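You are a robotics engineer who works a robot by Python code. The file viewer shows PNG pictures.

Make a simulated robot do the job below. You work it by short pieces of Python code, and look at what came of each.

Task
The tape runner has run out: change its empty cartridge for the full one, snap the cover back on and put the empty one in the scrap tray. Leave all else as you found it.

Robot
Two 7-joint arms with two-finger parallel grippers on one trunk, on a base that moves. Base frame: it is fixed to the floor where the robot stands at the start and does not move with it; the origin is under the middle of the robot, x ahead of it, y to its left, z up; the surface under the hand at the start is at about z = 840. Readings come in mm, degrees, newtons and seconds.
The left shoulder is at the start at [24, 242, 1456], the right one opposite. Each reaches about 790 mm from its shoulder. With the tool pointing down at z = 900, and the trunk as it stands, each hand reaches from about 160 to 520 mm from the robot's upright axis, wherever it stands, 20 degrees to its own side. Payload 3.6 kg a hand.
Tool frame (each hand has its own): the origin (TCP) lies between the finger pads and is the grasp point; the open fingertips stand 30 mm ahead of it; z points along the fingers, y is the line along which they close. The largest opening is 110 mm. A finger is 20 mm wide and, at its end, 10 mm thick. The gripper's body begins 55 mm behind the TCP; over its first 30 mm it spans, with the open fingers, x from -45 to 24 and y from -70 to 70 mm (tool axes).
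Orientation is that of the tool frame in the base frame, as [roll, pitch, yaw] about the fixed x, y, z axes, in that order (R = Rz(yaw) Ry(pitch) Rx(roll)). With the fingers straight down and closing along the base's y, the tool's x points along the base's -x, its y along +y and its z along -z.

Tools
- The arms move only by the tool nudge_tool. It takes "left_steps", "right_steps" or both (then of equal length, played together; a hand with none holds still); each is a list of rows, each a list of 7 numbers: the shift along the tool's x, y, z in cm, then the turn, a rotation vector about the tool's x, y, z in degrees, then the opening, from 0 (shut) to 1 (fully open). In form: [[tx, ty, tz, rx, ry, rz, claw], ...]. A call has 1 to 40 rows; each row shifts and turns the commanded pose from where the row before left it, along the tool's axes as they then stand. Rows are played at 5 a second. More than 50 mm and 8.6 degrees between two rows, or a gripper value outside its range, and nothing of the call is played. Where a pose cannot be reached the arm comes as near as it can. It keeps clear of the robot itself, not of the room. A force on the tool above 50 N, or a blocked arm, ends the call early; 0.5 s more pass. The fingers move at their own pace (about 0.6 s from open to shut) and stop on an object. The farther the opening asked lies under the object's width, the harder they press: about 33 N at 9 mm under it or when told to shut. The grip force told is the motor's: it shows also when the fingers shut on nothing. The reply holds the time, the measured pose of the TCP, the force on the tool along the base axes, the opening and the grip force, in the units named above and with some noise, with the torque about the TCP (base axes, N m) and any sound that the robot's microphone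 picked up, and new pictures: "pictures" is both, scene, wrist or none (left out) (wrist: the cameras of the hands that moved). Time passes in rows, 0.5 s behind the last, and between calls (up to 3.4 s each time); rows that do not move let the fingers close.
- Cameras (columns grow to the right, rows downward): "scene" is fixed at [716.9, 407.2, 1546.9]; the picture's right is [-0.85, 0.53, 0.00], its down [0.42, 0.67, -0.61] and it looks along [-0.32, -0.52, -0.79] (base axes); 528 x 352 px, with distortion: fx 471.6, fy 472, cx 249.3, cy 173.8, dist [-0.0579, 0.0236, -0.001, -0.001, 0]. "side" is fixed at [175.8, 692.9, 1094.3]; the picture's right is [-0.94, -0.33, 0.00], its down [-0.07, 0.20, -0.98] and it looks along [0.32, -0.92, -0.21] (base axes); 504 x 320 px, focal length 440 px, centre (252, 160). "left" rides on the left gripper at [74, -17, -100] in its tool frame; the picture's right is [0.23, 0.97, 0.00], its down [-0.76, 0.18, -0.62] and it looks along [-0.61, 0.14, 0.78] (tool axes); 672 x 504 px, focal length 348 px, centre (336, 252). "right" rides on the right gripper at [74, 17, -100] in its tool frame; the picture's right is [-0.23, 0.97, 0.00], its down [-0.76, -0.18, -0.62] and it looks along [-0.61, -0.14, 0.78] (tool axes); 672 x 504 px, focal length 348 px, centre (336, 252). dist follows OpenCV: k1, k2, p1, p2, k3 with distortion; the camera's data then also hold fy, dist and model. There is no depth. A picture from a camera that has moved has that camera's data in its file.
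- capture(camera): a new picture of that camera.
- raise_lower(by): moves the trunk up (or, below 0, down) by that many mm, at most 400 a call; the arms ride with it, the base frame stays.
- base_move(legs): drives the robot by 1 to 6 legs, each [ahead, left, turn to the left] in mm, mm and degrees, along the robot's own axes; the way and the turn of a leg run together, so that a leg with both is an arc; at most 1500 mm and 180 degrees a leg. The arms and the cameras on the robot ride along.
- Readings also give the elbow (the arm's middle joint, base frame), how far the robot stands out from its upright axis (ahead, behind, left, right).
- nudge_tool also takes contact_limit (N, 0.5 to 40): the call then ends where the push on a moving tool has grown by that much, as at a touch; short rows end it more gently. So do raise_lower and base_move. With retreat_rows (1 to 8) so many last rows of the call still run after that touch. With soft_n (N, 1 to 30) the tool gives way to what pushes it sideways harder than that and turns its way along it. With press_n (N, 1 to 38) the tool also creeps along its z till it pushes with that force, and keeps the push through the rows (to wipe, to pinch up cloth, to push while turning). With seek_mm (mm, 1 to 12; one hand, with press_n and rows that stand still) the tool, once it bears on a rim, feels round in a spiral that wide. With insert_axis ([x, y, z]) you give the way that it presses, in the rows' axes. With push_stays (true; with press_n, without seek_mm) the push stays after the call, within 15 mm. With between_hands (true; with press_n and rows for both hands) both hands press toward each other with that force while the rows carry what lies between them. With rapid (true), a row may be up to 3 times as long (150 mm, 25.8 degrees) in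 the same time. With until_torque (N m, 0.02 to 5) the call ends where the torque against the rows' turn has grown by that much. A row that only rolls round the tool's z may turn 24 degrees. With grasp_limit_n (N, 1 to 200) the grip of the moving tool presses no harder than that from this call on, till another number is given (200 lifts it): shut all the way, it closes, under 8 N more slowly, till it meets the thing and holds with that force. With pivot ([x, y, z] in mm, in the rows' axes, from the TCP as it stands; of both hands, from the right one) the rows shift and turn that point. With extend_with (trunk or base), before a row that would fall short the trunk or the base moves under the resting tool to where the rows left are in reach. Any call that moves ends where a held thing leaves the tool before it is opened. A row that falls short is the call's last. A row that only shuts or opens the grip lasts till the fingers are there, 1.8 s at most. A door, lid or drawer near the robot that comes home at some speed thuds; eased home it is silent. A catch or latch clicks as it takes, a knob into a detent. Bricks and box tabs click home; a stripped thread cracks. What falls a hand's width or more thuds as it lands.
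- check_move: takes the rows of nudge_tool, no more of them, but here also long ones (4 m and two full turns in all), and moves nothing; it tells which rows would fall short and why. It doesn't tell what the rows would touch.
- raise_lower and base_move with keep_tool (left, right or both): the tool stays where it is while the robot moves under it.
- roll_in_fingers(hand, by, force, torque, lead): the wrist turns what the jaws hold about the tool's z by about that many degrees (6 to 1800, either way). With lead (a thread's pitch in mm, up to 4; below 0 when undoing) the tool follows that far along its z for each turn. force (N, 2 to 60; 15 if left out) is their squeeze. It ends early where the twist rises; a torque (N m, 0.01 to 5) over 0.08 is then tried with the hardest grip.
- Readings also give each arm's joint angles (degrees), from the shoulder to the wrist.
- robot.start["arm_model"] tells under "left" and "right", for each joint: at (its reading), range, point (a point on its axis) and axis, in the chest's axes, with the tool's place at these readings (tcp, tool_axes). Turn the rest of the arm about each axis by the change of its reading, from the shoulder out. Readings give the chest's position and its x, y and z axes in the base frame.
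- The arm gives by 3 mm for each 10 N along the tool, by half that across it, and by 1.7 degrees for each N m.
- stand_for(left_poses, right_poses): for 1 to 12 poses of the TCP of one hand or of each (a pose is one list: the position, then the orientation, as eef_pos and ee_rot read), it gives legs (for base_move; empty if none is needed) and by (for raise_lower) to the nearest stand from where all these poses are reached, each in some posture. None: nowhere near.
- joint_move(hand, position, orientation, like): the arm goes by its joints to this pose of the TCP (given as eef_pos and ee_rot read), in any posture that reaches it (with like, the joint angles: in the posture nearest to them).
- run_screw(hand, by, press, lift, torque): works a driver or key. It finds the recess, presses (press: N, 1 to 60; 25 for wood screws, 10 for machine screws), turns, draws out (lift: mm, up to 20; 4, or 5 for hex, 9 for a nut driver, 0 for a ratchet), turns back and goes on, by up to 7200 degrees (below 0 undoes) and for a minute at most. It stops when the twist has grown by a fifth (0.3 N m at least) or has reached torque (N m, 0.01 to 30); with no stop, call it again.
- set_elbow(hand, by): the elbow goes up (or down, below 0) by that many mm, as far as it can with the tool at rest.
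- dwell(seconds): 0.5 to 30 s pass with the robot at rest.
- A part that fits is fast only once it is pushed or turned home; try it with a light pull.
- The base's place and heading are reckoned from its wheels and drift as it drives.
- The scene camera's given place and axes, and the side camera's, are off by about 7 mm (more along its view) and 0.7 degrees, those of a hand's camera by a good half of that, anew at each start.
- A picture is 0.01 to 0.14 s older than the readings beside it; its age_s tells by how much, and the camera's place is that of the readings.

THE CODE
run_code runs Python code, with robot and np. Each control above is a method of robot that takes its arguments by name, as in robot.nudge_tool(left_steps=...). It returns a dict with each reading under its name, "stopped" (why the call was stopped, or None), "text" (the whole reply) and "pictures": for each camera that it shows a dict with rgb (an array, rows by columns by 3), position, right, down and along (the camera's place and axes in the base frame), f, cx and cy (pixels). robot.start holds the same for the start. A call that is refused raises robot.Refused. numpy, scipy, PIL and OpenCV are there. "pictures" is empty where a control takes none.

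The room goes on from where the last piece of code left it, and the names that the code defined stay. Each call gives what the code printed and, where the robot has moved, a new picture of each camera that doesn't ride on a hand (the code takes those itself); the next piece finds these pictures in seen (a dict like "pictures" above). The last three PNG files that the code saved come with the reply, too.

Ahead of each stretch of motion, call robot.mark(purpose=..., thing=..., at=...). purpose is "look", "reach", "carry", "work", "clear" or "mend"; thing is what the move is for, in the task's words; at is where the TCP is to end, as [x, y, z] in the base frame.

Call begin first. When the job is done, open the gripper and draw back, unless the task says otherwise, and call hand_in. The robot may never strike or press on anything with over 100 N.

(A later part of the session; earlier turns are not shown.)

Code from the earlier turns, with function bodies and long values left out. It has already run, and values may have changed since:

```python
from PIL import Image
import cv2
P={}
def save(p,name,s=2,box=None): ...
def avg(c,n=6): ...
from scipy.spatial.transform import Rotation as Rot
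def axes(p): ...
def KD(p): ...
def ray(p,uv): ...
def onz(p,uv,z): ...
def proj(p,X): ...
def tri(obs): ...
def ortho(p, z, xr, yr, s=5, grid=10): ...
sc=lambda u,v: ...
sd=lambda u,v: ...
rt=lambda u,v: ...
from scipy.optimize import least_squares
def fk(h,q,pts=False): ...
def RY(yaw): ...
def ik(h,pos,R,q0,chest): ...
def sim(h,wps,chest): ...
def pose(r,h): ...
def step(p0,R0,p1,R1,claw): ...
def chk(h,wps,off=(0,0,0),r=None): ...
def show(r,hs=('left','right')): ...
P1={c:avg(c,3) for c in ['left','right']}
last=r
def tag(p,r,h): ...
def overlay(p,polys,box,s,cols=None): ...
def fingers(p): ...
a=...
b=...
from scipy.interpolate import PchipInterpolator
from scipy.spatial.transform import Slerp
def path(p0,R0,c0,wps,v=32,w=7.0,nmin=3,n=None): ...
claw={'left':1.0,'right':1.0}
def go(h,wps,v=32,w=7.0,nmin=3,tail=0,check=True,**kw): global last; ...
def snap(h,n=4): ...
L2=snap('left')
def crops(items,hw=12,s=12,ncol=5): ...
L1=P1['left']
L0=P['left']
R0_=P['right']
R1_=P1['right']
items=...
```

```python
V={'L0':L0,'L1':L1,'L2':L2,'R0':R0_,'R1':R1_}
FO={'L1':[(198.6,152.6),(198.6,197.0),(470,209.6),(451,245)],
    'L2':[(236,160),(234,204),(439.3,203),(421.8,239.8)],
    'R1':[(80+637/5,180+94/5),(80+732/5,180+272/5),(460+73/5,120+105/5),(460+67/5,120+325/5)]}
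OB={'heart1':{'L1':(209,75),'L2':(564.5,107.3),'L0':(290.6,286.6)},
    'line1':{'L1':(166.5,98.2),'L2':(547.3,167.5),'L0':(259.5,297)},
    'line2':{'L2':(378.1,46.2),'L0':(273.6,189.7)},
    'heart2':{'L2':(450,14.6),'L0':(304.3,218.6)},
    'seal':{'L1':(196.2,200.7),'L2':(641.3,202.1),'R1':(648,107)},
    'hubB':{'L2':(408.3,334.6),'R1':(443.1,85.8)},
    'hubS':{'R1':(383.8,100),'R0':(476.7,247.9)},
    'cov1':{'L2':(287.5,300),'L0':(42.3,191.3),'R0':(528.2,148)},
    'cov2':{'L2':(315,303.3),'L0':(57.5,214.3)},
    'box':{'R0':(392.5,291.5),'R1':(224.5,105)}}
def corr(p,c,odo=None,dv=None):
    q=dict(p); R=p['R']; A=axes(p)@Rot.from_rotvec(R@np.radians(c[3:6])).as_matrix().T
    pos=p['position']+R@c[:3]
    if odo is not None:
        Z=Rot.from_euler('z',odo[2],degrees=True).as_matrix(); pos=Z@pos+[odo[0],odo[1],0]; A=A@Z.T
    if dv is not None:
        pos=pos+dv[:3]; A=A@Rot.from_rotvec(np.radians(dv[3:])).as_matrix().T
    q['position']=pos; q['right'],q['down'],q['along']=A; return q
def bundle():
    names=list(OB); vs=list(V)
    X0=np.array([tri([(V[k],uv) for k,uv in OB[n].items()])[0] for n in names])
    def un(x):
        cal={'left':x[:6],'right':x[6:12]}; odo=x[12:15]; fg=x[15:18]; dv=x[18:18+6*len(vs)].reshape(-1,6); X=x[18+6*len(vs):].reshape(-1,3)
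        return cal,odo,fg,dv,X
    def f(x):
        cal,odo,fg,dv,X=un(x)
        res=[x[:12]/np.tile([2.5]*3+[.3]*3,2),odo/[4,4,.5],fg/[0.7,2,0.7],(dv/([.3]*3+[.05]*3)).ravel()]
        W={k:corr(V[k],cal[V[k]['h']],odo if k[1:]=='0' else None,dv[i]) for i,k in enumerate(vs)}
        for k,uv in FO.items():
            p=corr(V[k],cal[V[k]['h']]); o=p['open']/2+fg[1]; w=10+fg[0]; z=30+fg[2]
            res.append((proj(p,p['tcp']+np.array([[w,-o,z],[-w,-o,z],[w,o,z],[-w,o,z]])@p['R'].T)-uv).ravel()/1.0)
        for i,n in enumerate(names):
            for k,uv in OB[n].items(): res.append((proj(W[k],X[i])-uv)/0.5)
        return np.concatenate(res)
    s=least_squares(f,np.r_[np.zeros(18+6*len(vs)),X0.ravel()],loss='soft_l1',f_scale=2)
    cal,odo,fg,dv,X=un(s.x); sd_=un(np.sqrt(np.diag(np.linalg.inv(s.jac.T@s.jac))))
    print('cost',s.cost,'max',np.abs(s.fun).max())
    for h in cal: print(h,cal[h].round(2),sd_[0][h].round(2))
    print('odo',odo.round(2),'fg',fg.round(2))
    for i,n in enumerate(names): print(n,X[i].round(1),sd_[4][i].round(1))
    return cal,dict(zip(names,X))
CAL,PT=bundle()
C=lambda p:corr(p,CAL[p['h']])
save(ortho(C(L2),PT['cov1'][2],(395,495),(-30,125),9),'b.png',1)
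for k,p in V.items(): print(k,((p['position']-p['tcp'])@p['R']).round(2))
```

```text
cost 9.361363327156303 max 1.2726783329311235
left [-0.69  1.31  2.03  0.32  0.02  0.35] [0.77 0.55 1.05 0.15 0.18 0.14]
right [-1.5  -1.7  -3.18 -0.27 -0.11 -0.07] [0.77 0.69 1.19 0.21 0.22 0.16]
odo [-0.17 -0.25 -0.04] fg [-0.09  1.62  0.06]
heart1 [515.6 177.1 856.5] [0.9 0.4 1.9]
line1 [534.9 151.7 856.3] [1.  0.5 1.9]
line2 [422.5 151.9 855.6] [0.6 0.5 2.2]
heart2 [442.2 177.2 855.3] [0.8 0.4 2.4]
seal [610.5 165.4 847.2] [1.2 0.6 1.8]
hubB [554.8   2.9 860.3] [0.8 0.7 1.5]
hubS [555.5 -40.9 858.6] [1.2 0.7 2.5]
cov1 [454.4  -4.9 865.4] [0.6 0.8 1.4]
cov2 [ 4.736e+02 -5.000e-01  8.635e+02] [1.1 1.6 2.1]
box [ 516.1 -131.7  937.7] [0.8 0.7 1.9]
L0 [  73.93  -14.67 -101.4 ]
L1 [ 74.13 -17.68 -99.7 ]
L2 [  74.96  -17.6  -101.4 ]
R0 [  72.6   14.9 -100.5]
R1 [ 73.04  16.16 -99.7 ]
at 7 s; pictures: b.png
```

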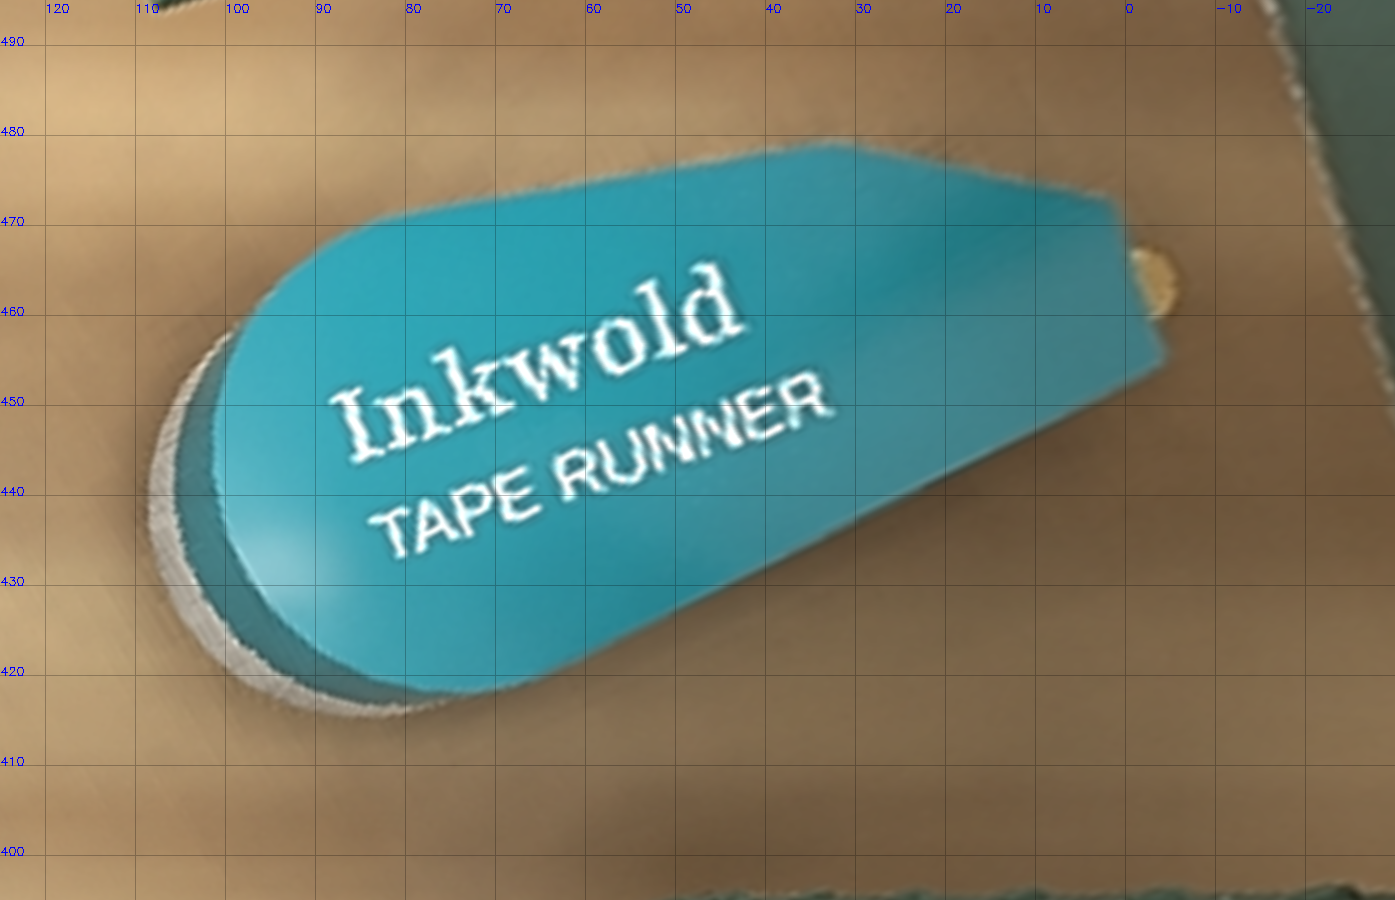

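```python
for i in range(4):
    for h in ('left','right'):
        q=robot.capture(camera=h); p=q['pictures'][h]
        print(h,p['position'],p['along'],p['right'])
print(q['text'])
print(last['text'])
for k,p in V.items(): print(k,p['position'],(axes(p)@p['R']).round(4).tolist())
```

```text
left [ 393.   163.6 1036.1] [ 0.3222 -0.5315 -0.7834] [0.8573 0.5147 0.0035]
right [ 473.6  -59.4 1132.2] [ 0.6071 -0.1381 -0.7825] [ 0.2201  0.9755 -0.0014]
left [ 393.   163.6 1036.1] [ 0.3222 -0.5315 -0.7834] [0.8573 0.5147 0.0035]
right [ 473.6  -59.4 1132.2] [ 0.6071 -0.1381 -0.7825] [ 0.2201  0.9755 -0.0014]
left [ 393.   163.6 1036.1] [ 0.3222 -0.5315 -0.7834] [0.8573 0.5147 0.0035]
right [ 473.6  -59.4 1132.2] [ 0.6071 -0.1381 -0.7825] [ 0.2201  0.9755 -0.0014]
left [ 393.   163.6 1036.1] [ 0.3222 -0.5315 -0.7834] [0.8573 0.5147 0.0035]
right [ 473.6  -59.4 1132.2] [ 0.6071 -0.1381 -0.7825] [ 0.2201  0.9755 -0.0014]
taken
t: 6.5
left_eef_pos: [432.9, 97.9, 934.6]
left_ee_rot: [179.9, -0.1, 107.9]
left_force: [0.2, -0.1, 0.3]
left_ft_torque: [-0.01, 0.03, 0.01]
left_opening: 82.0
left_finger_force: 0.1
left_joint angles: [4.1, 1.7, -44.6, 92.6, 41.6, -115.1, 10.5]
left_elbow: [224.1, 299.1, 1134.8]
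right_eef_pos: [546.8, -75.3, 1032.4]
right_ee_rot: [-180.0, 0.0, -179.8]
right_force: [0.6, -0.7, -0.1]
right_ft_torque: [0.0, 0.01, 0.04]
right_opening: 109.6
right_finger_force: 0.0
right_joint angles: [71.3, 33.0, -106.6, 99.1, -134.5, 79.1, -129.3]
right_elbow: [448.2, -320.4, 1344.7]
left joints allow a turn about the tool's z of: [210.0, -20.0]
trunk travel left (down, up): [-559.0, 204.0]
robot x, y, heading: [163.6, 66.9, 0.5]
stands out: [444.0, 323.0, 309.0, 459.0]
chest position: [167.3, 68.4, 1443.9]
chest axes: [[0.9999, 0.0064, -0.0135], [-0.0064, 1.0, 0.0001], [0.0135, 0.0, 0.9999]]
L0 [ 293.7  169.3 1082.4] [[0.2261, 0.9741, -0.0008], [-0.7624, 0.1765, -0.6226], [-0.6063, 0.1414, 0.7825]]
L1 [ 453.6  238.3 1081.3] [[0.2278, 0.9737, -0.0009], [-0.7613, 0.1775, -0.6236], [-0.607, 0.1427, 0.7818]]
L2 [ 393.   163.6 1036.1] [[0.2263, 0.9741, -0.0014], [-0.7625, 0.1763, -0.6225], [-0.6061, 0.1419, 0.7826]]
R0 [ 312.5 -130.5 1131.6] [[-0.2261, 0.9741, -0.0012], [-0.7629, -0.1778, -0.6215], [-0.6057, -0.1396, 0.7834]]
R1 [ 473.6  -59.3 1132.4] [[-0.2235, 0.9747, 0.0011], [-0.7628, -0.1742, -0.6227], [-0.6067, -0.14, 0.7825]]
at 7 s; pictures: none, as the robot has not moved
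```

```python
last=robot.dwell(seconds=0.5); show(last)
for h in ('left','right'):
    p=tag(robot.capture(camera=h)['pictures'][h],last,h); print(h,p['position'],((p['position']-p['tcp'])@p['R']).round(2))
    T,A=fk(h,last[h+'_joint angles']); print(np.array(last['chest axes']).T@T+last['chest position'])
```

```text
stopped: None t 7.0
left {'eef_pos': [432.9, 97.9, 934.6], 'ee_rot': [179.9, -0.1, 108.0], 'force': [-0.5, 0.3, 0.3], 'mean force': [-0.16, -0.21, -0.05], 'ft_torque': [0.02, 0.0, 0.01], 'opening': 82.0, 'finger_force': 0.1, 'joint angles': [4.1, 1.7, -44.6, 92.6, 41.6, -115.1, 10.5], 'elbow': [224.1, 299.1, 1134.8]}
right {'eef_pos': [546.7, -75.4, 1032.4], 'ee_rot': [-180.0, -0.1, -179.8], 'force': [0.1, -0.1, -0.2], 'mean force': [0.05, 0.28, 0.4], 'ft_torque': [-0.02, 0.02, 0.02], 'opening': 109.6, 'finger_force': 0.1, 'joint angles': [71.3, 33.0, -106.6, 99.1, -134.5, 79.1, -129.3], 'elbow': [448.2, -320.4, 1344.7]}
{'robot x, y, heading': [163.6, 66.9, 0.5], 'chest position': [167.3, 68.4, 1443.9]}
left [ 392.9  163.6 1036. ] [  75.02  -17.56 -101.3 ]
[432.37962603  98.90842847 933.1352336 ]
right [ 473.7  -59.4 1132.1] [ 73.12  16.25 -99.57]
[ 547.36197919  -76.22413902 1030.47940457]
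at 7 s; pictures: scene, side
```

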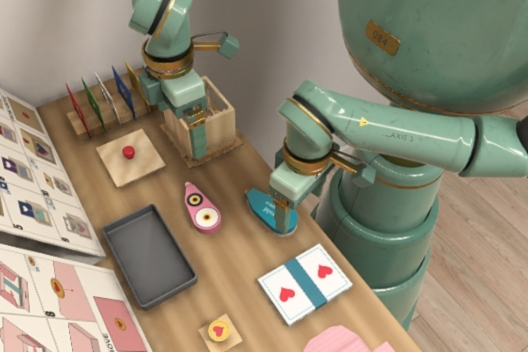

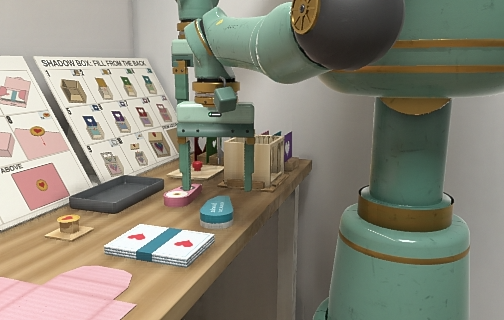

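```python
def nom(h):
    s=1 if h=='left' else -1
    A=axes({'right':[s*0.2262,0.9741,0],'down':[-0.7624,s*0.177,-0.6225],'along':[-0.6064,s*0.1408,0.7826]})
    return np.array([74,-17.*s,-100]),A
def tag(p,r,h):
    t,A=nom(h); p['R']=axes(p).T@A; p['tcp']=p['position']-p['R']@t; p['h']=h
    if r is not None: p['open']=r[h+'_opening']; p['read']=pose(r,h)
    return p
for k,p in V.items():
    p['read']=(p['tcp'].copy(),p['R'].copy()); tag(p,None,p['h']); print(k,(p['tcp']-p['read'][0]).round(2))
CAL,PT=bundle()
from scipy.ndimage import map_coordinates
def edge_pts(p,z,pts,nrm,chan,half=2.5):
    """snap plane points to the strongest drop of chan along the outward normal"""
    ts=np.linspace(-half,half,51); out=[]
    for a,n in zip(pts,nrm):
        X=np.c_[a+ts[:,None]*n,np.full(len(ts),z)]; uv=proj(p,X)-0.5
        v=map_coordinates(chan,[uv[:,1],uv[:,0]],order=1); g=-np.gradient(v); g=np.clip(g-0.5*g.max(),0,None)
        out.append(a+n*(g@ts)/max(g.sum(),1e-9))
    return np.array(out)
def outline(c,th,R,taper,s1=68,s2=40,s0=8,arc=90):
    a=np.array([np.sin(np.radians(th)),-np.cos(np.radians(th))]); b=np.array([-a[1],a[0]])
    pts=[];nr=[];kind=[]
    for f in np.radians(np.linspace(-arc,arc,37)):
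        n=-a*np.cos(f)+b*np.sin(f); pts.append(c+R*n);nr.append(n);kind.append(0)
    t=np.radians(taper)
    for sg,L in ((-1,s1),(1,s2)):
        n=sg*b*np.cos(t)+a*np.sin(t); d=a*np.cos(t)-sg*b*np.sin(t)
        for s in np.arange(s0,L,2.): pts.append(c+R*n+s*d);nr.append(n);kind.append(sg)
    return np.array(pts),np.array(nr),np.array(kind)
def fit_shape(p,z,x0,chan,**kw):
    x=np.array(x0,float)
    for it in range(3):
        pts,nr,kind=outline(x[:2],*x[2:],**kw); E=edge_pts(p,z,pts,nr,chan,3 if it==0 else 1.8)
        def f(x):
            q,n,_=outline(x[:2],*x[2:],**kw); return ((E-q)*n).sum(1)
        s=least_squares(f,x,loss='soft_l1',f_scale=0.2); x=s.x
    return x.round(2),np.median(np.abs(s.fun)).round(2)
def teal(p):
    f=p['rgb'].astype(float); return (f[...,1]+f[...,2])/2-f[...,0]
for z in (863,864.5,866):
    print(z,fit_shape(C(L2),z,[445,74,18.5,27,8.5],teal(L2)))
# heights of the seam and of the table at the round end
x,_=fit_shape(C(L2),864.5,[445,74,18.5,27,8.5],teal(L2))
for v in (28.5,18.6,12.0):
    zs=np.linspace(830,870,401); d=[np.linalg.norm(onz(C(L2),(333,135+v),z)[:2]-x[:2])-x[3] for z in zs]; print(v,zs[np.argmin(np.abs(d))])
```

```text
L0 [0.07 2.41 1.41]
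L1 [-0.03 -0.45 -0.19]
L2 [-0.74  0.8   1.4 ]
R0 [ 1.31 -1.95  0.41]
R1 [ 1.   -0.75 -0.28]
cost 8.743260488288188 max 1.3028836559477641
left [-1.1   1.08  3.    0.32 -0.01  0.29] [0.77 0.54 1.05 0.15 0.18 0.14]
right [-3.26 -2.76 -1.89 -0.28 -0.04 -0.16] [0.77 0.7  1.18 0.21 0.21 0.16]
odo [-0.94 -0.83 -0.03] fg [-0.2   1.04 -0.06]
heart1 [516.4 176.7 854.6] [0.9 0.4 1.9]
line1 [535.8 151.2 854.3] [1.  0.5 1.9]
line2 [422.7 151.3 853.9] [0.6 0.5 2.2]
heart2 [442.4 176.7 853.6] [0.8 0.4 2.4]
seal [611.7 165.  845.2] [1.2 0.6 1.8]
hubB [555.8   1.9 858.8] [0.8 0.7 1.6]
hubS [557.2 -41.7 855.7] [1.2 0.7 2.5]
cov1 [455.   -6.1 863.7] [0.6 0.8 1.4]
cov2 [474.2  -1.7 862. ] [1.1 1.6 2.1]
box [ 517.8 -133.   935.2] [0.8 0.7 1.9]
863 (array([445.39,  73.28,  18.11,  27.11,   8.53]), np.float64(0.04))
864.5 (array([444.94,  74.07,  18.12,  26.86,   8.52]), np.float64(0.03))
866 (array([444.49,  74.86,  18.13,  26.62,   8.51]), np.float64(0.03))
28.5 864.5
18.6 851.7
12.0 842.4
at 7 s; pictures: none, as the robot has not moved
```

```python
def cur(h):
    p=tag(robot.capture(camera=h)['pictures'][h],last,h); return p['tcp'],p['R']
def go(h,wps,v=32,w=7.0,nmin=3,tail=0,check=True,**kw):
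    global last
    p,R=cur(h)
    rows=path(p,R,claw[h],wps,v,w,nmin)+[[0,0,0,0,0,0,wps[-1][2]]]*tail
    if check:
        t=robot.check_move(**{h+'_steps':rows})['text']
        if 'every row is in reach' not in t: print('NOT MOVED',t); return None
    last=robot.nudge_tool(**{h+'_steps':rows},**kw); claw[h]=wps[-1][2]
    show(last,(h,)); p,R=cur(h); print('tcp by camera',p.round(1),Rot.from_matrix(R).as_euler('xyz',degrees=True).round(2)); return last
def ax(th): return np.array([np.sin(np.radians(th)),-np.cos(np.radians(th))])
g=np.array([445.3,73.4])+6*ax(18.1)
robot.mark(purpose='reach',thing='cover',at=[*g,883])
go('left',[([*g,904],108.1,0.64),([*g,883.8],108.1,0.64)],v=14)
L3=snap('left'); S3=avg('side'); save(L3,'a.png',2); save(S3,'b.png',12,(175,175,260,240))
for z in (861.5,863,864.5,866):
    print(z,fit_shape(C(L2),z,[445,74,18.5,27,8.5],teal(L2)),fit_shape(C(L3),z,[445,74,18.5,27,8.5],teal(L3),s1=45,s2=30))
```

```text
stopped: None t 8.9
left {'eef_pos': [447.0, 68.6, 881.9], 'ee_rot': [-179.9, -0.3, 108.1], 'force': [-0.4, -0.8, -0.7], 'ft_torque': [0.0, 0.0, -0.02], 'opening': 71.9, 'finger_force': 0.0, 'joint angles': [10.7, -2.6, -49.4, 73.3, 36.0, -98.5, 6.2], 'elbow': [255.4, 275.1, 1141.0]}
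{"left joints allow a turn about the tool's z of": [200.0, -10.0], 'robot x, y, heading': [163.6, 66.9, 0.5], 'chest position': [167.3, 68.4, 1443.9]}
tcp by camera [448.3  69.5 881.7] [179.94  -0.26 108.15]
861.5 (array([445.84,  72.52,  18.11,  27.34,   8.51]), np.float64(0.04)) (array([446.49,  74.6 ,  18.22,  27.  ,   8.51]), np.float64(0.03))
863 (array([445.39,  73.28,  18.11,  27.11,   8.53]), np.float64(0.04)) (array([446.03,  75.35,  18.21,  26.66,   8.52]), np.float64(0.03))
864.5 (array([444.94,  74.07,  18.12,  26.86,   8.52]), np.float64(0.03)) (array([445.57,  76.1 ,  18.17,  26.31,   8.56]), np.float64(0.03))
866 (array([444.49,  74.86,  18.13,  26.62,   8.51]), np.float64(0.03)) (array([445.11,  76.85,  18.2 ,  25.97,   8.54]), np.float64(0.02))
at 9 s; pictures: scene, side, a.png, b.png
```

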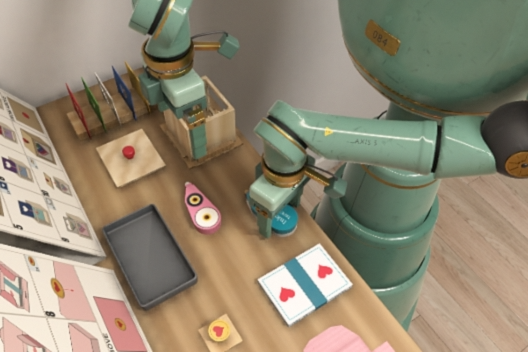

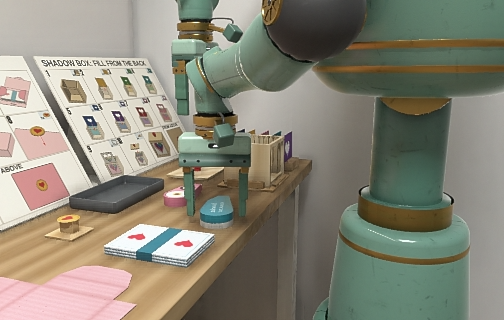

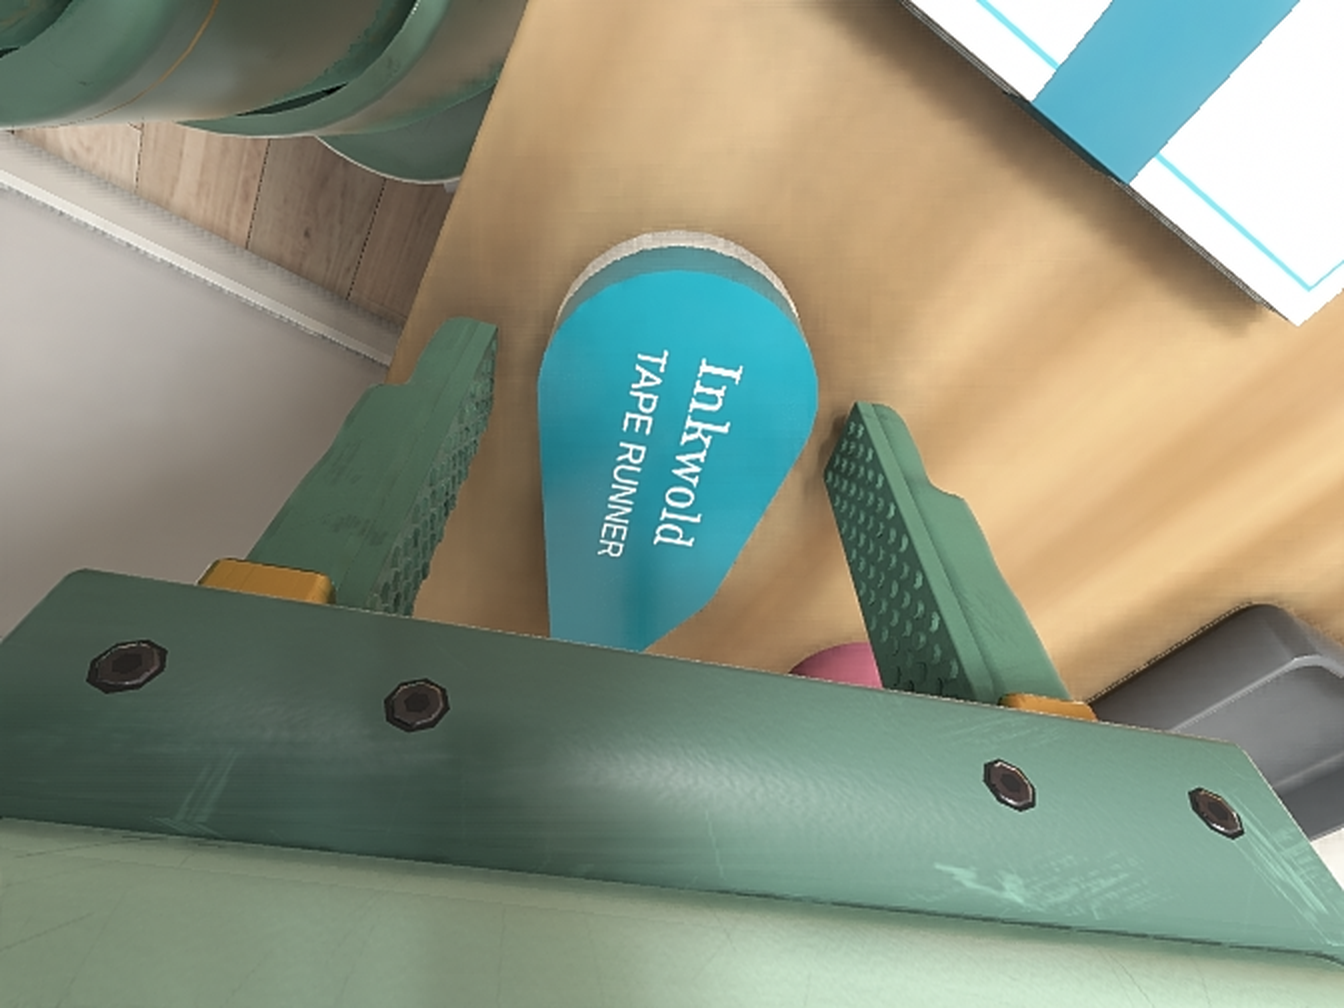

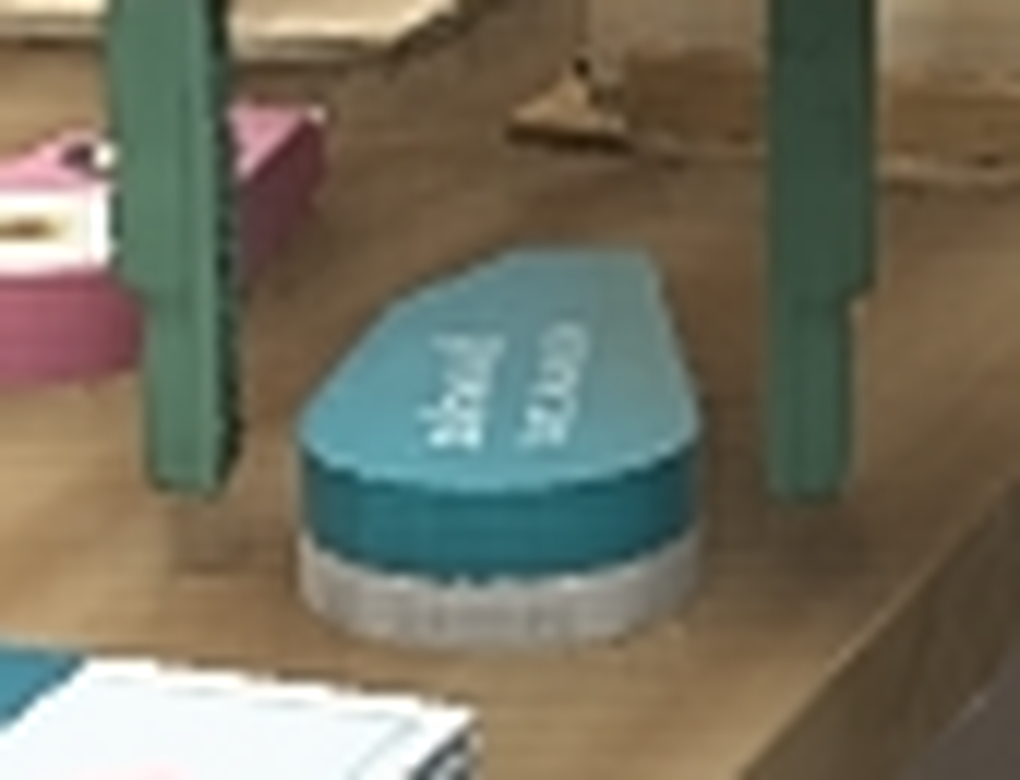

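```python
robot.mark(purpose='work',thing='cover',at=[447,68.6,894])
last=robot.nudge_tool(left_steps=[[0,0,0,0,0,0,0.0]]*3,grasp_limit_n=30); claw['left']=0.0; show(last,('left',))
L4=snap('left'); home_read=pose(last,'left'); home_q=last['left_joint angles']
last=robot.nudge_tool(left_steps=[[0,0,-0.2,0,0,0,0.0]]*6,contact_limit=30); show(last,('left',))
L5=snap('left'); S5=avg('side'); save(np.hstack([L4['rgb'][90:350,180:500],L5['rgb'][90:350,180:500]]),'a.png',2.4); save(S5,'b.png',12,(175,175,260,240))
```

```text
stopped: None t 9.8
left {'eef_pos': [447.9, 69.2, 882.6], 'ee_rot': [-179.7, 0.1, 108.2], 'force': [0.2, 0.4, 1.1], 'mean force': [0.01, -0.07, 0.65], 'ft_torque': [0.01, -0.02, -0.01], 'opening': 53.1, 'finger_force': 32.9, 'joint angles': [10.6, -2.4, -49.1, 73.6, 36.5, -98.5, 5.9], 'elbow': [257.0, 277.5, 1141.5]}
{"left joints allow a turn about the tool's z of": [200.0, -10.0], 'robot x, y, heading': [163.6, 66.9, 0.5], 'chest position': [167.2, 68.4, 1443.9]}
stopped: None t 11.5
left {'eef_pos': [447.3, 68.0, 894.5], 'ee_rot': [-179.7, 0.1, 108.2], 'force': [-0.8, 0.9, -0.8], 'ft_torque': [-0.02, -0.07, -0.01], 'opening': 53.1, 'finger_force': 32.8, 'joint angles': [9.9, -2.4, -48.3, 76.6, 37.3, -101.9, 6.9], 'elbow': [251.5, 276.5, 1143.1]}
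{"left joints allow a turn about the tool's z of": [210.0, -10.0], 'robot x, y, heading': [163.6, 66.9, 0.5], 'chest position': [167.4, 68.3, 1443.9]}
at 12 s; pictures: scene, side, a.png, b.png
```

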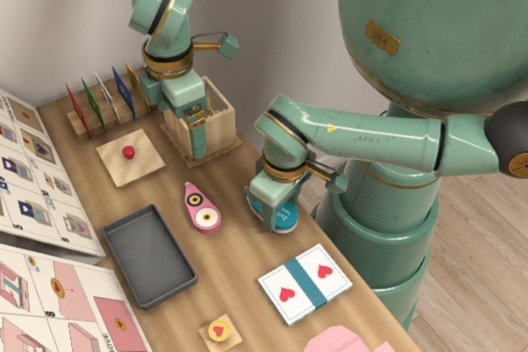

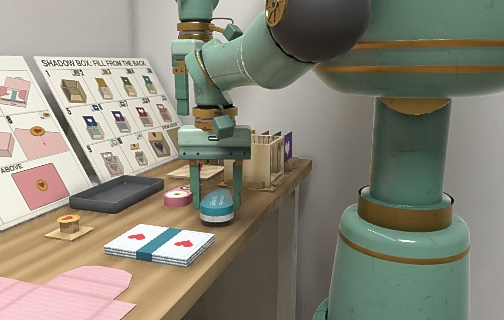

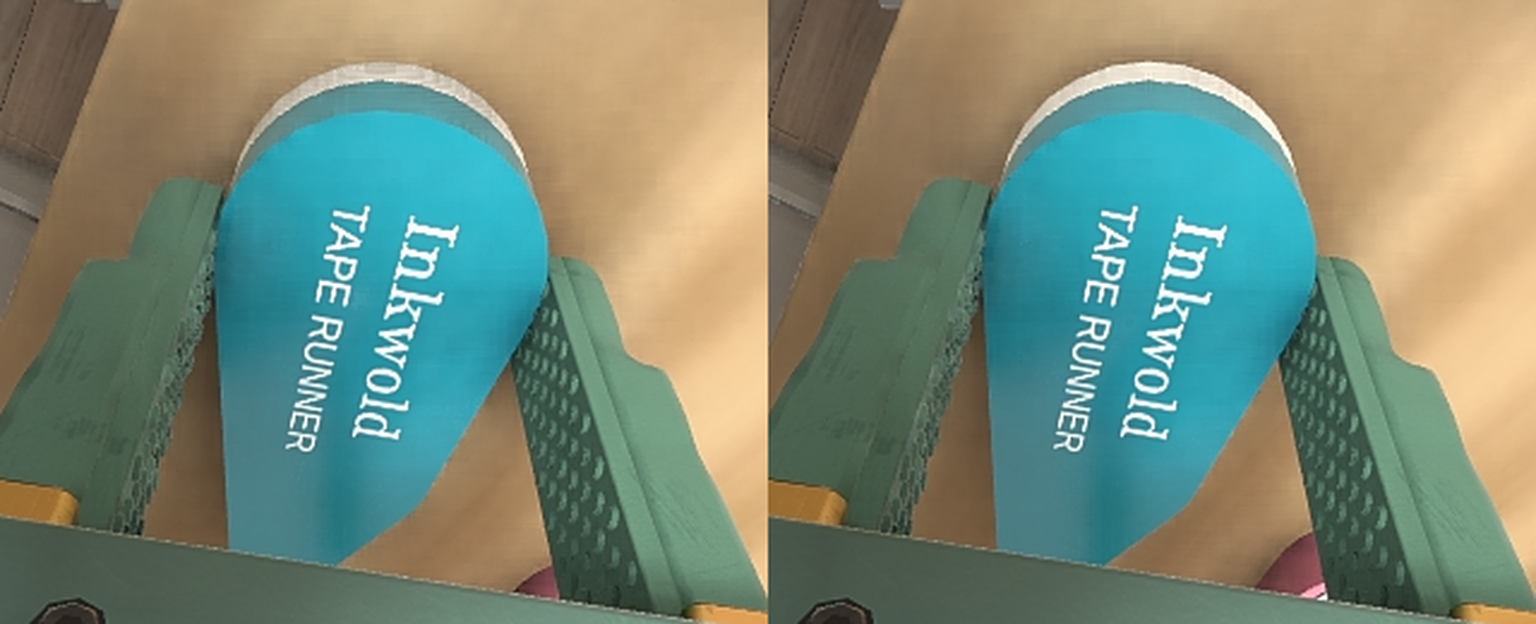

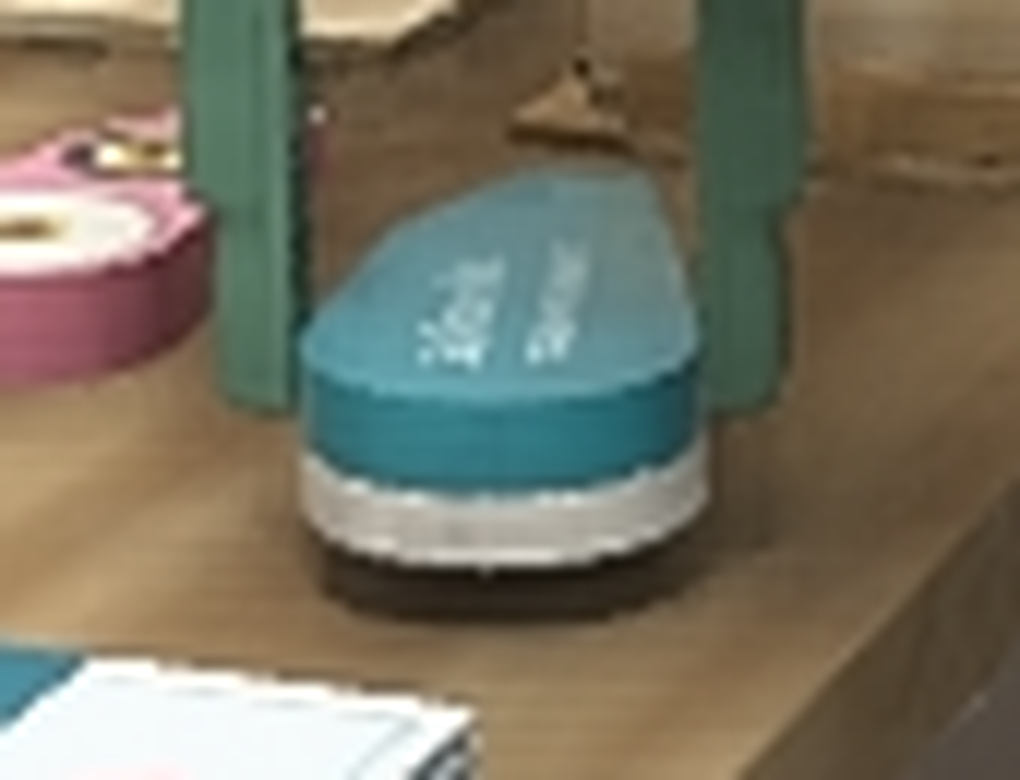

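```python
def toolview(p):
    q=C(p); o=dict(q); o['position']=(q['position']-p['tcp'])@p['R']; o['right'],o['down'],o['along']=axes(q)@p['R']; return o
zt=L5['tcp'][2]-21.5
x5,e=fit_shape(C(L5),zt,[446,74,18.5,27,8.5],teal(L5),s1=45,s2=30,s0=18,arc=70); print(x5,e,L5['tcp'],zt)
print(fit_shape(C(L4),L4['tcp'][2]-21.5,[446,74,18.5,27,8.5],teal(L4),s1=45,s2=30,s0=18,arc=70),L4['tcp'])
def RT(yaw,pitch): return RY(yaw)@Rot.from_euler('y',90-pitch,degrees=True).as_matrix()
def both(lw,rw,v=32,w=7.0,nmin=3):
    pl,Rl=cur('left');pr,Rr=cur('right')
    n=max(len(path(pl,Rl,claw['left'],lw,v,w,nmin)),len(path(pr,Rr,claw['right'],rw,v,w,nmin)))
    return dict(left_steps=path(pl,Rl,claw['left'],lw,v,w,n=n),right_steps=path(pr,Rr,claw['right'],rw,v,w,n=n))
pl,Rl=cur('left')
for lift in (35,):
  for pitch,sc_ in ((30,9),(35,10),(35,16),(40,12),(40,18),(40,25),(45,25),(45,35)):
    R=RT(90+x5[2],pitch); cor=np.r_[x5[:2]+sc_*ax(x5[2]),zt-22+6.3+lift]; T=cor-R@[10,0,30]
    pre=T-R[:,2]*25+[0,0,10]
    kw=both([(pl+[0,0,lift],Rl,0)],[(pre,R,0.7),(T,R,0.7)])
    print(lift,pitch,sc_,len(kw['left_steps']),T.round(),(T-190*R[:,2]).round(),robot.check_move(**kw)['text'])
```

```text
[445.3   73.05  18.12  27.19   8.54] 0.03 [446.75630771  69.00597898 895.35133978] 873.8513397760755
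(array([445.92,  73.88,  18.23,  27.17,   8.41]), np.float64(0.04)) [447.41624355  69.87079259 882.92855204]
35 30 9 17 [458.  35. 899.] [ 509. -121.  994.] every row is in reach
35 35 10 16 [458.  35. 902.] [ 506. -113. 1011.] every row is in reach
35 35 16 16 [460.  29. 902.] [ 508. -119. 1011.] every row is in reach
35 40 12 16 [458.  34. 905.] [ 503. -105. 1027.] every row is in reach
35 40 18 16 [460.  28. 905.] [ 505. -110. 1027.] every row is in reach
35 40 25 16 [462.  21. 905.] [ 507. -117. 1027.] every row is in reach
35 45 25 16 [462.  22. 907.] [ 504. -105. 1042.] every row is in reach
35 45 35 16 [465.  13. 907.] [ 507. -115. 1042.] every row is in reach
at 12 s; pictures: scene, side
```

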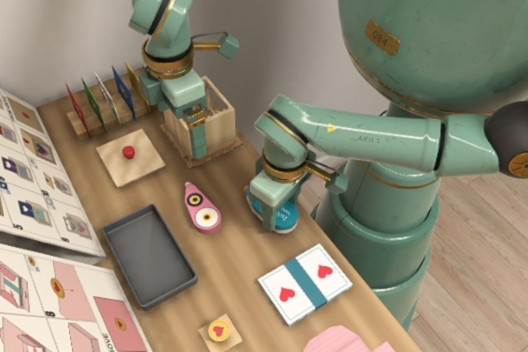

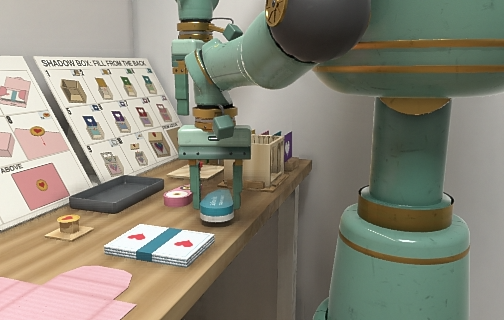

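```python
lift=35
for pitch,sc_ in ((43,13),(46,13),(50,13),(55,13)):
    R=RT(90+x5[2],pitch); cor=np.r_[x5[:2]+sc_*ax(x5[2]),zt-22+6.3+lift]; T=cor-R@[10,0,30]
    kw=both([(pl+[0,0,lift],Rl,0)],[(T-R[:,2]*25,R,0.7),(T,R,0.7)])
    print(pitch,sc_,robot.check_move(**kw)['text'])
pitch,sc_=40,13
R=RT(90+x5[2],pitch); cor=np.r_[x5[:2]+sc_*ax(x5[2]),zt-22+6.3+lift]; T=cor-R@[10,0,30]
pre=T-R[:,2]*14
kw=both([(pl+[0,0,lift],Rl,0)],[(T-R[:,2]*55+[0,0,12],RT(90+x5[2]+6,45),0.72),(pre,R,0.68)])
def play(p,R,rows):
    out=[]
    for r_ in rows:
        p=p+R@(np.array(r_[:3])*10); R=R@Rot.from_rotvec(np.radians(r_[3:6])).as_matrix(); out.append((p,R,r_[6]))
    return out
def hull(o):
    y=o*55+14
    return np.array([[x,s*y,30] for x in(-10,10) for s in(-1,1)]+[[x,s*70,z] for x in(-45,24) for s in(-1,1) for z in(-55,-100)]+[[100,17,-100]])
def dbox(X,lo=(410,-245,800),hi=(520,-130,940)): return np.linalg.norm(np.maximum(0,np.maximum(np.array(lo)-X,X-np.array(hi))),axis=-1)
for p,R_,o in play(*cur('right'),kw['right_steps']):
    H=p+hull(o)@R_.T
    print(p.round(),'box',dbox(H).min().round(),'wrist',dbox(p-190*R_[:,2]).round(),'tips',H[:4].round().tolist())
print(robot.check_move(**kw)['text'])
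```

```text
43 13 every row is in reach
46 13 every row is in reach
50 13 every row is in reach
55 13 right hand would fall short: row 12, 13, 14, 15 (row 12: the arm would meet the other arm; short by 19.0 mm and 7.0 degrees; the last pose is in reach with the trunk moved by 50.0 mm; with extend_with the robot looks for a place from which the rows are in reach)
[ 545.  -76. 1032.] box 63.0 wrist 288.0 tips [[553.0, -145.0, 1001.0], [557.0, -7.0, 1003.0], [533.0, -144.0, 1001.0], [537.0, -7.0, 1003.0]]
[ 541.  -76. 1031.] box 60.0 wrist 287.0 tips [[543.0, -143.0, 998.0], [555.0, -8.0, 1003.0], [523.0, -141.0, 1000.0], [535.0, -6.0, 1004.0]]
[ 534.  -74. 1029.] box 54.0 wrist 282.0 tips [[528.0, -138.0, 994.0], [553.0, -8.0, 1003.0], [508.0, -134.0, 996.0], [533.0, -4.0, 1005.0]]
[ 527.  -71. 1026.] box 49.0 wrist 276.0 tips [[513.0, -131.0, 989.0], [550.0, -7.0, 1000.0], [494.0, -126.0, 993.0], [531.0, -2.0, 1004.0]]
[ 520.  -66. 1021.] box 44.0 wrist 267.0 tips [[499.0, -122.0, 983.0], [547.0, -5.0, 996.0], [481.0, -115.0, 988.0], [529.0, 1.0, 1002.0]]
[ 513.  -61. 1015.] box 41.0 wrist 257.0 tips [[485.0, -112.0, 977.0], [544.0, -3.0, 991.0], [468.0, -104.0, 983.0], [527.0, 5.0, 998.0]]
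[ 507.  -55. 1008.] box 42.0 wrist 244.0 tips [[472.0, -100.0, 970.0], [541.0, -0.0, 984.0], [457.0, -90.0, 978.0], [525.0, 9.0, 992.0]]
[ 500.  -48. 1000.] box 49.0 wrist 230.0 tips [[460.0, -87.0, 962.0], [537.0, 3.0, 975.0], [446.0, -76.0, 971.0], [523.0, 14.0, 985.0]]
[494. -40. 991.] box 59.0 wrist 213.0 tips [[449.0, -72.0, 954.0], [533.0, 8.0, 966.0], [436.0, -61.0, 965.0], [520.0, 19.0, 976.0]]
[487. -31. 980.] box 53.0 wrist 196.0 tips [[438.0, -57.0, 946.0], [528.0, 13.0, 955.0], [428.0, -45.0, 958.0], [517.0, 25.0, 966.0]]
[481. -22. 969.] box 41.0 wrist 176.0 tips [[429.0, -41.0, 937.0], [523.0, 18.0, 943.0], [420.0, -28.0, 950.0], [514.0, 31.0, 956.0]]
[474. -12. 957.] box 35.0 wrist 156.0 tips [[420.0, -24.0, 928.0], [517.0, 25.0, 930.0], [414.0, -11.0, 942.0], [511.0, 38.0, 943.0]]
[468.   1. 941.] box 38.0 wrist 131.0 tips [[413.0, -4.0, 913.0], [511.0, 35.0, 913.0], [408.0, 8.0, 928.0], [506.0, 48.0, 928.0]]
[464.  15. 923.] box 27.0 wrist 108.0 tips [[410.0, 13.0, 896.0], [507.0, 48.0, 896.0], [405.0, 26.0, 911.0], [503.0, 60.0, 911.0]]
[462.  23. 914.] box 31.0 wrist 97.0 tips [[408.0, 22.0, 887.0], [506.0, 54.0, 887.0], [404.0, 35.0, 902.0], [502.0, 66.0, 902.0]]
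every row is in reach
at 12 s; pictures: scene, side
```

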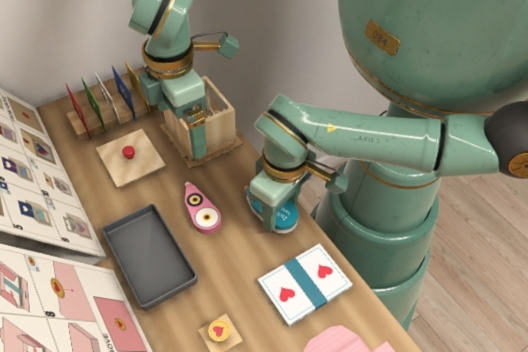

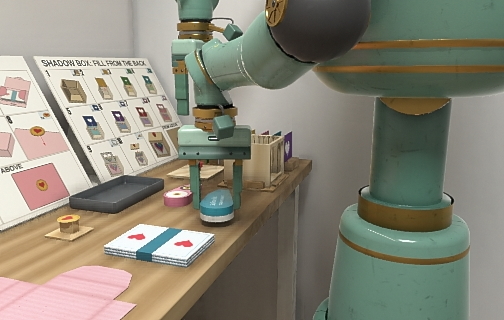

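```python
lift=40;pitch,sc_=38,13
Rh=RT(90+x5[2],pitch); cor=np.r_[x5[:2]+sc_*ax(x5[2]),zt-22+6.3+lift]; T=cor-Rh@[10,0,30]
pre=T-Rh[:,2]*14
kw=both([(pl+[0,0,lift],Rl,0)],[(T-Rh[:,2]*55+[0,0,12],RT(90+x5[2]+5,43),0.72),(pre,Rh,0.68)],w=6.5)
t=robot.check_move(**kw)['text']; print(t)
def showc(h):
    p,R=cur(h); print(h,'tcp by camera',p.round(1),Rot.from_matrix(R).as_euler('xyz',degrees=True).round(2))
if 'every row' in t:
    robot.mark(purpose='reach',thing='tape runner base',at=pre.round().tolist())
    last=robot.nudge_tool(**kw); claw['right']=0.68; show(last); showc('left'); showc('right'); print(pre)
    L6=snap('left');R6=snap('right');S6=avg('side')
    save(L6,'a.png',2);save(R6,'b.png',2);save(S6,'c.png',7,(140,60,300,240))
```

```text
every row is in reach
stopped: None t 15.5
left {'eef_pos': [447.3, 68.6, 934.3], 'ee_rot': [-179.7, 0.1, 108.2], 'force': [-0.7, 0.4, -0.7], 'ft_torque': [0.03, -0.02, 0.02], 'opening': 53.1, 'finger_force': 32.7, 'joint angles': [7.7, -3.3, -45.1, 85.5, 40.4, -113.7, 10.4], 'elbow': [243.2, 273.1, 1139.7]}
right {'eef_pos': [463.4, 24.1, 915.9], 'ee_rot': [180.0, -52.2, 108.1], 'force': [0.6, 0.1, 0.3], 'ft_torque': [-0.02, 0.0, 0.0], 'opening': 74.4, 'finger_force': 0.0, 'joint angles': [30.9, 27.0, -76.0, 70.1, -87.7, 55.8, -114.1], 'elbow': [339.4, -290.3, 1200.1]}
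{"left joints allow a turn about the tool's z of": [210.0, 0.0], "right joints allow a turn about the tool's z of": [290.0, -50.0], 'robot x, y, heading': [163.6, 66.9, 0.5], 'chest position': [167.3, 68.4, 1443.9]}
left tcp by camera [447.9  69.2 935.1] [-1.7972e+02  4.0000e-02  1.0805e+02]
right tcp by camera [463.3  23.5 916. ] [-179.83  -52.15  107.92]
[462.04128792  21.89044582 917.36033715]
at 16 s; pictures: scene, side, a.png, b.png, c.png
```

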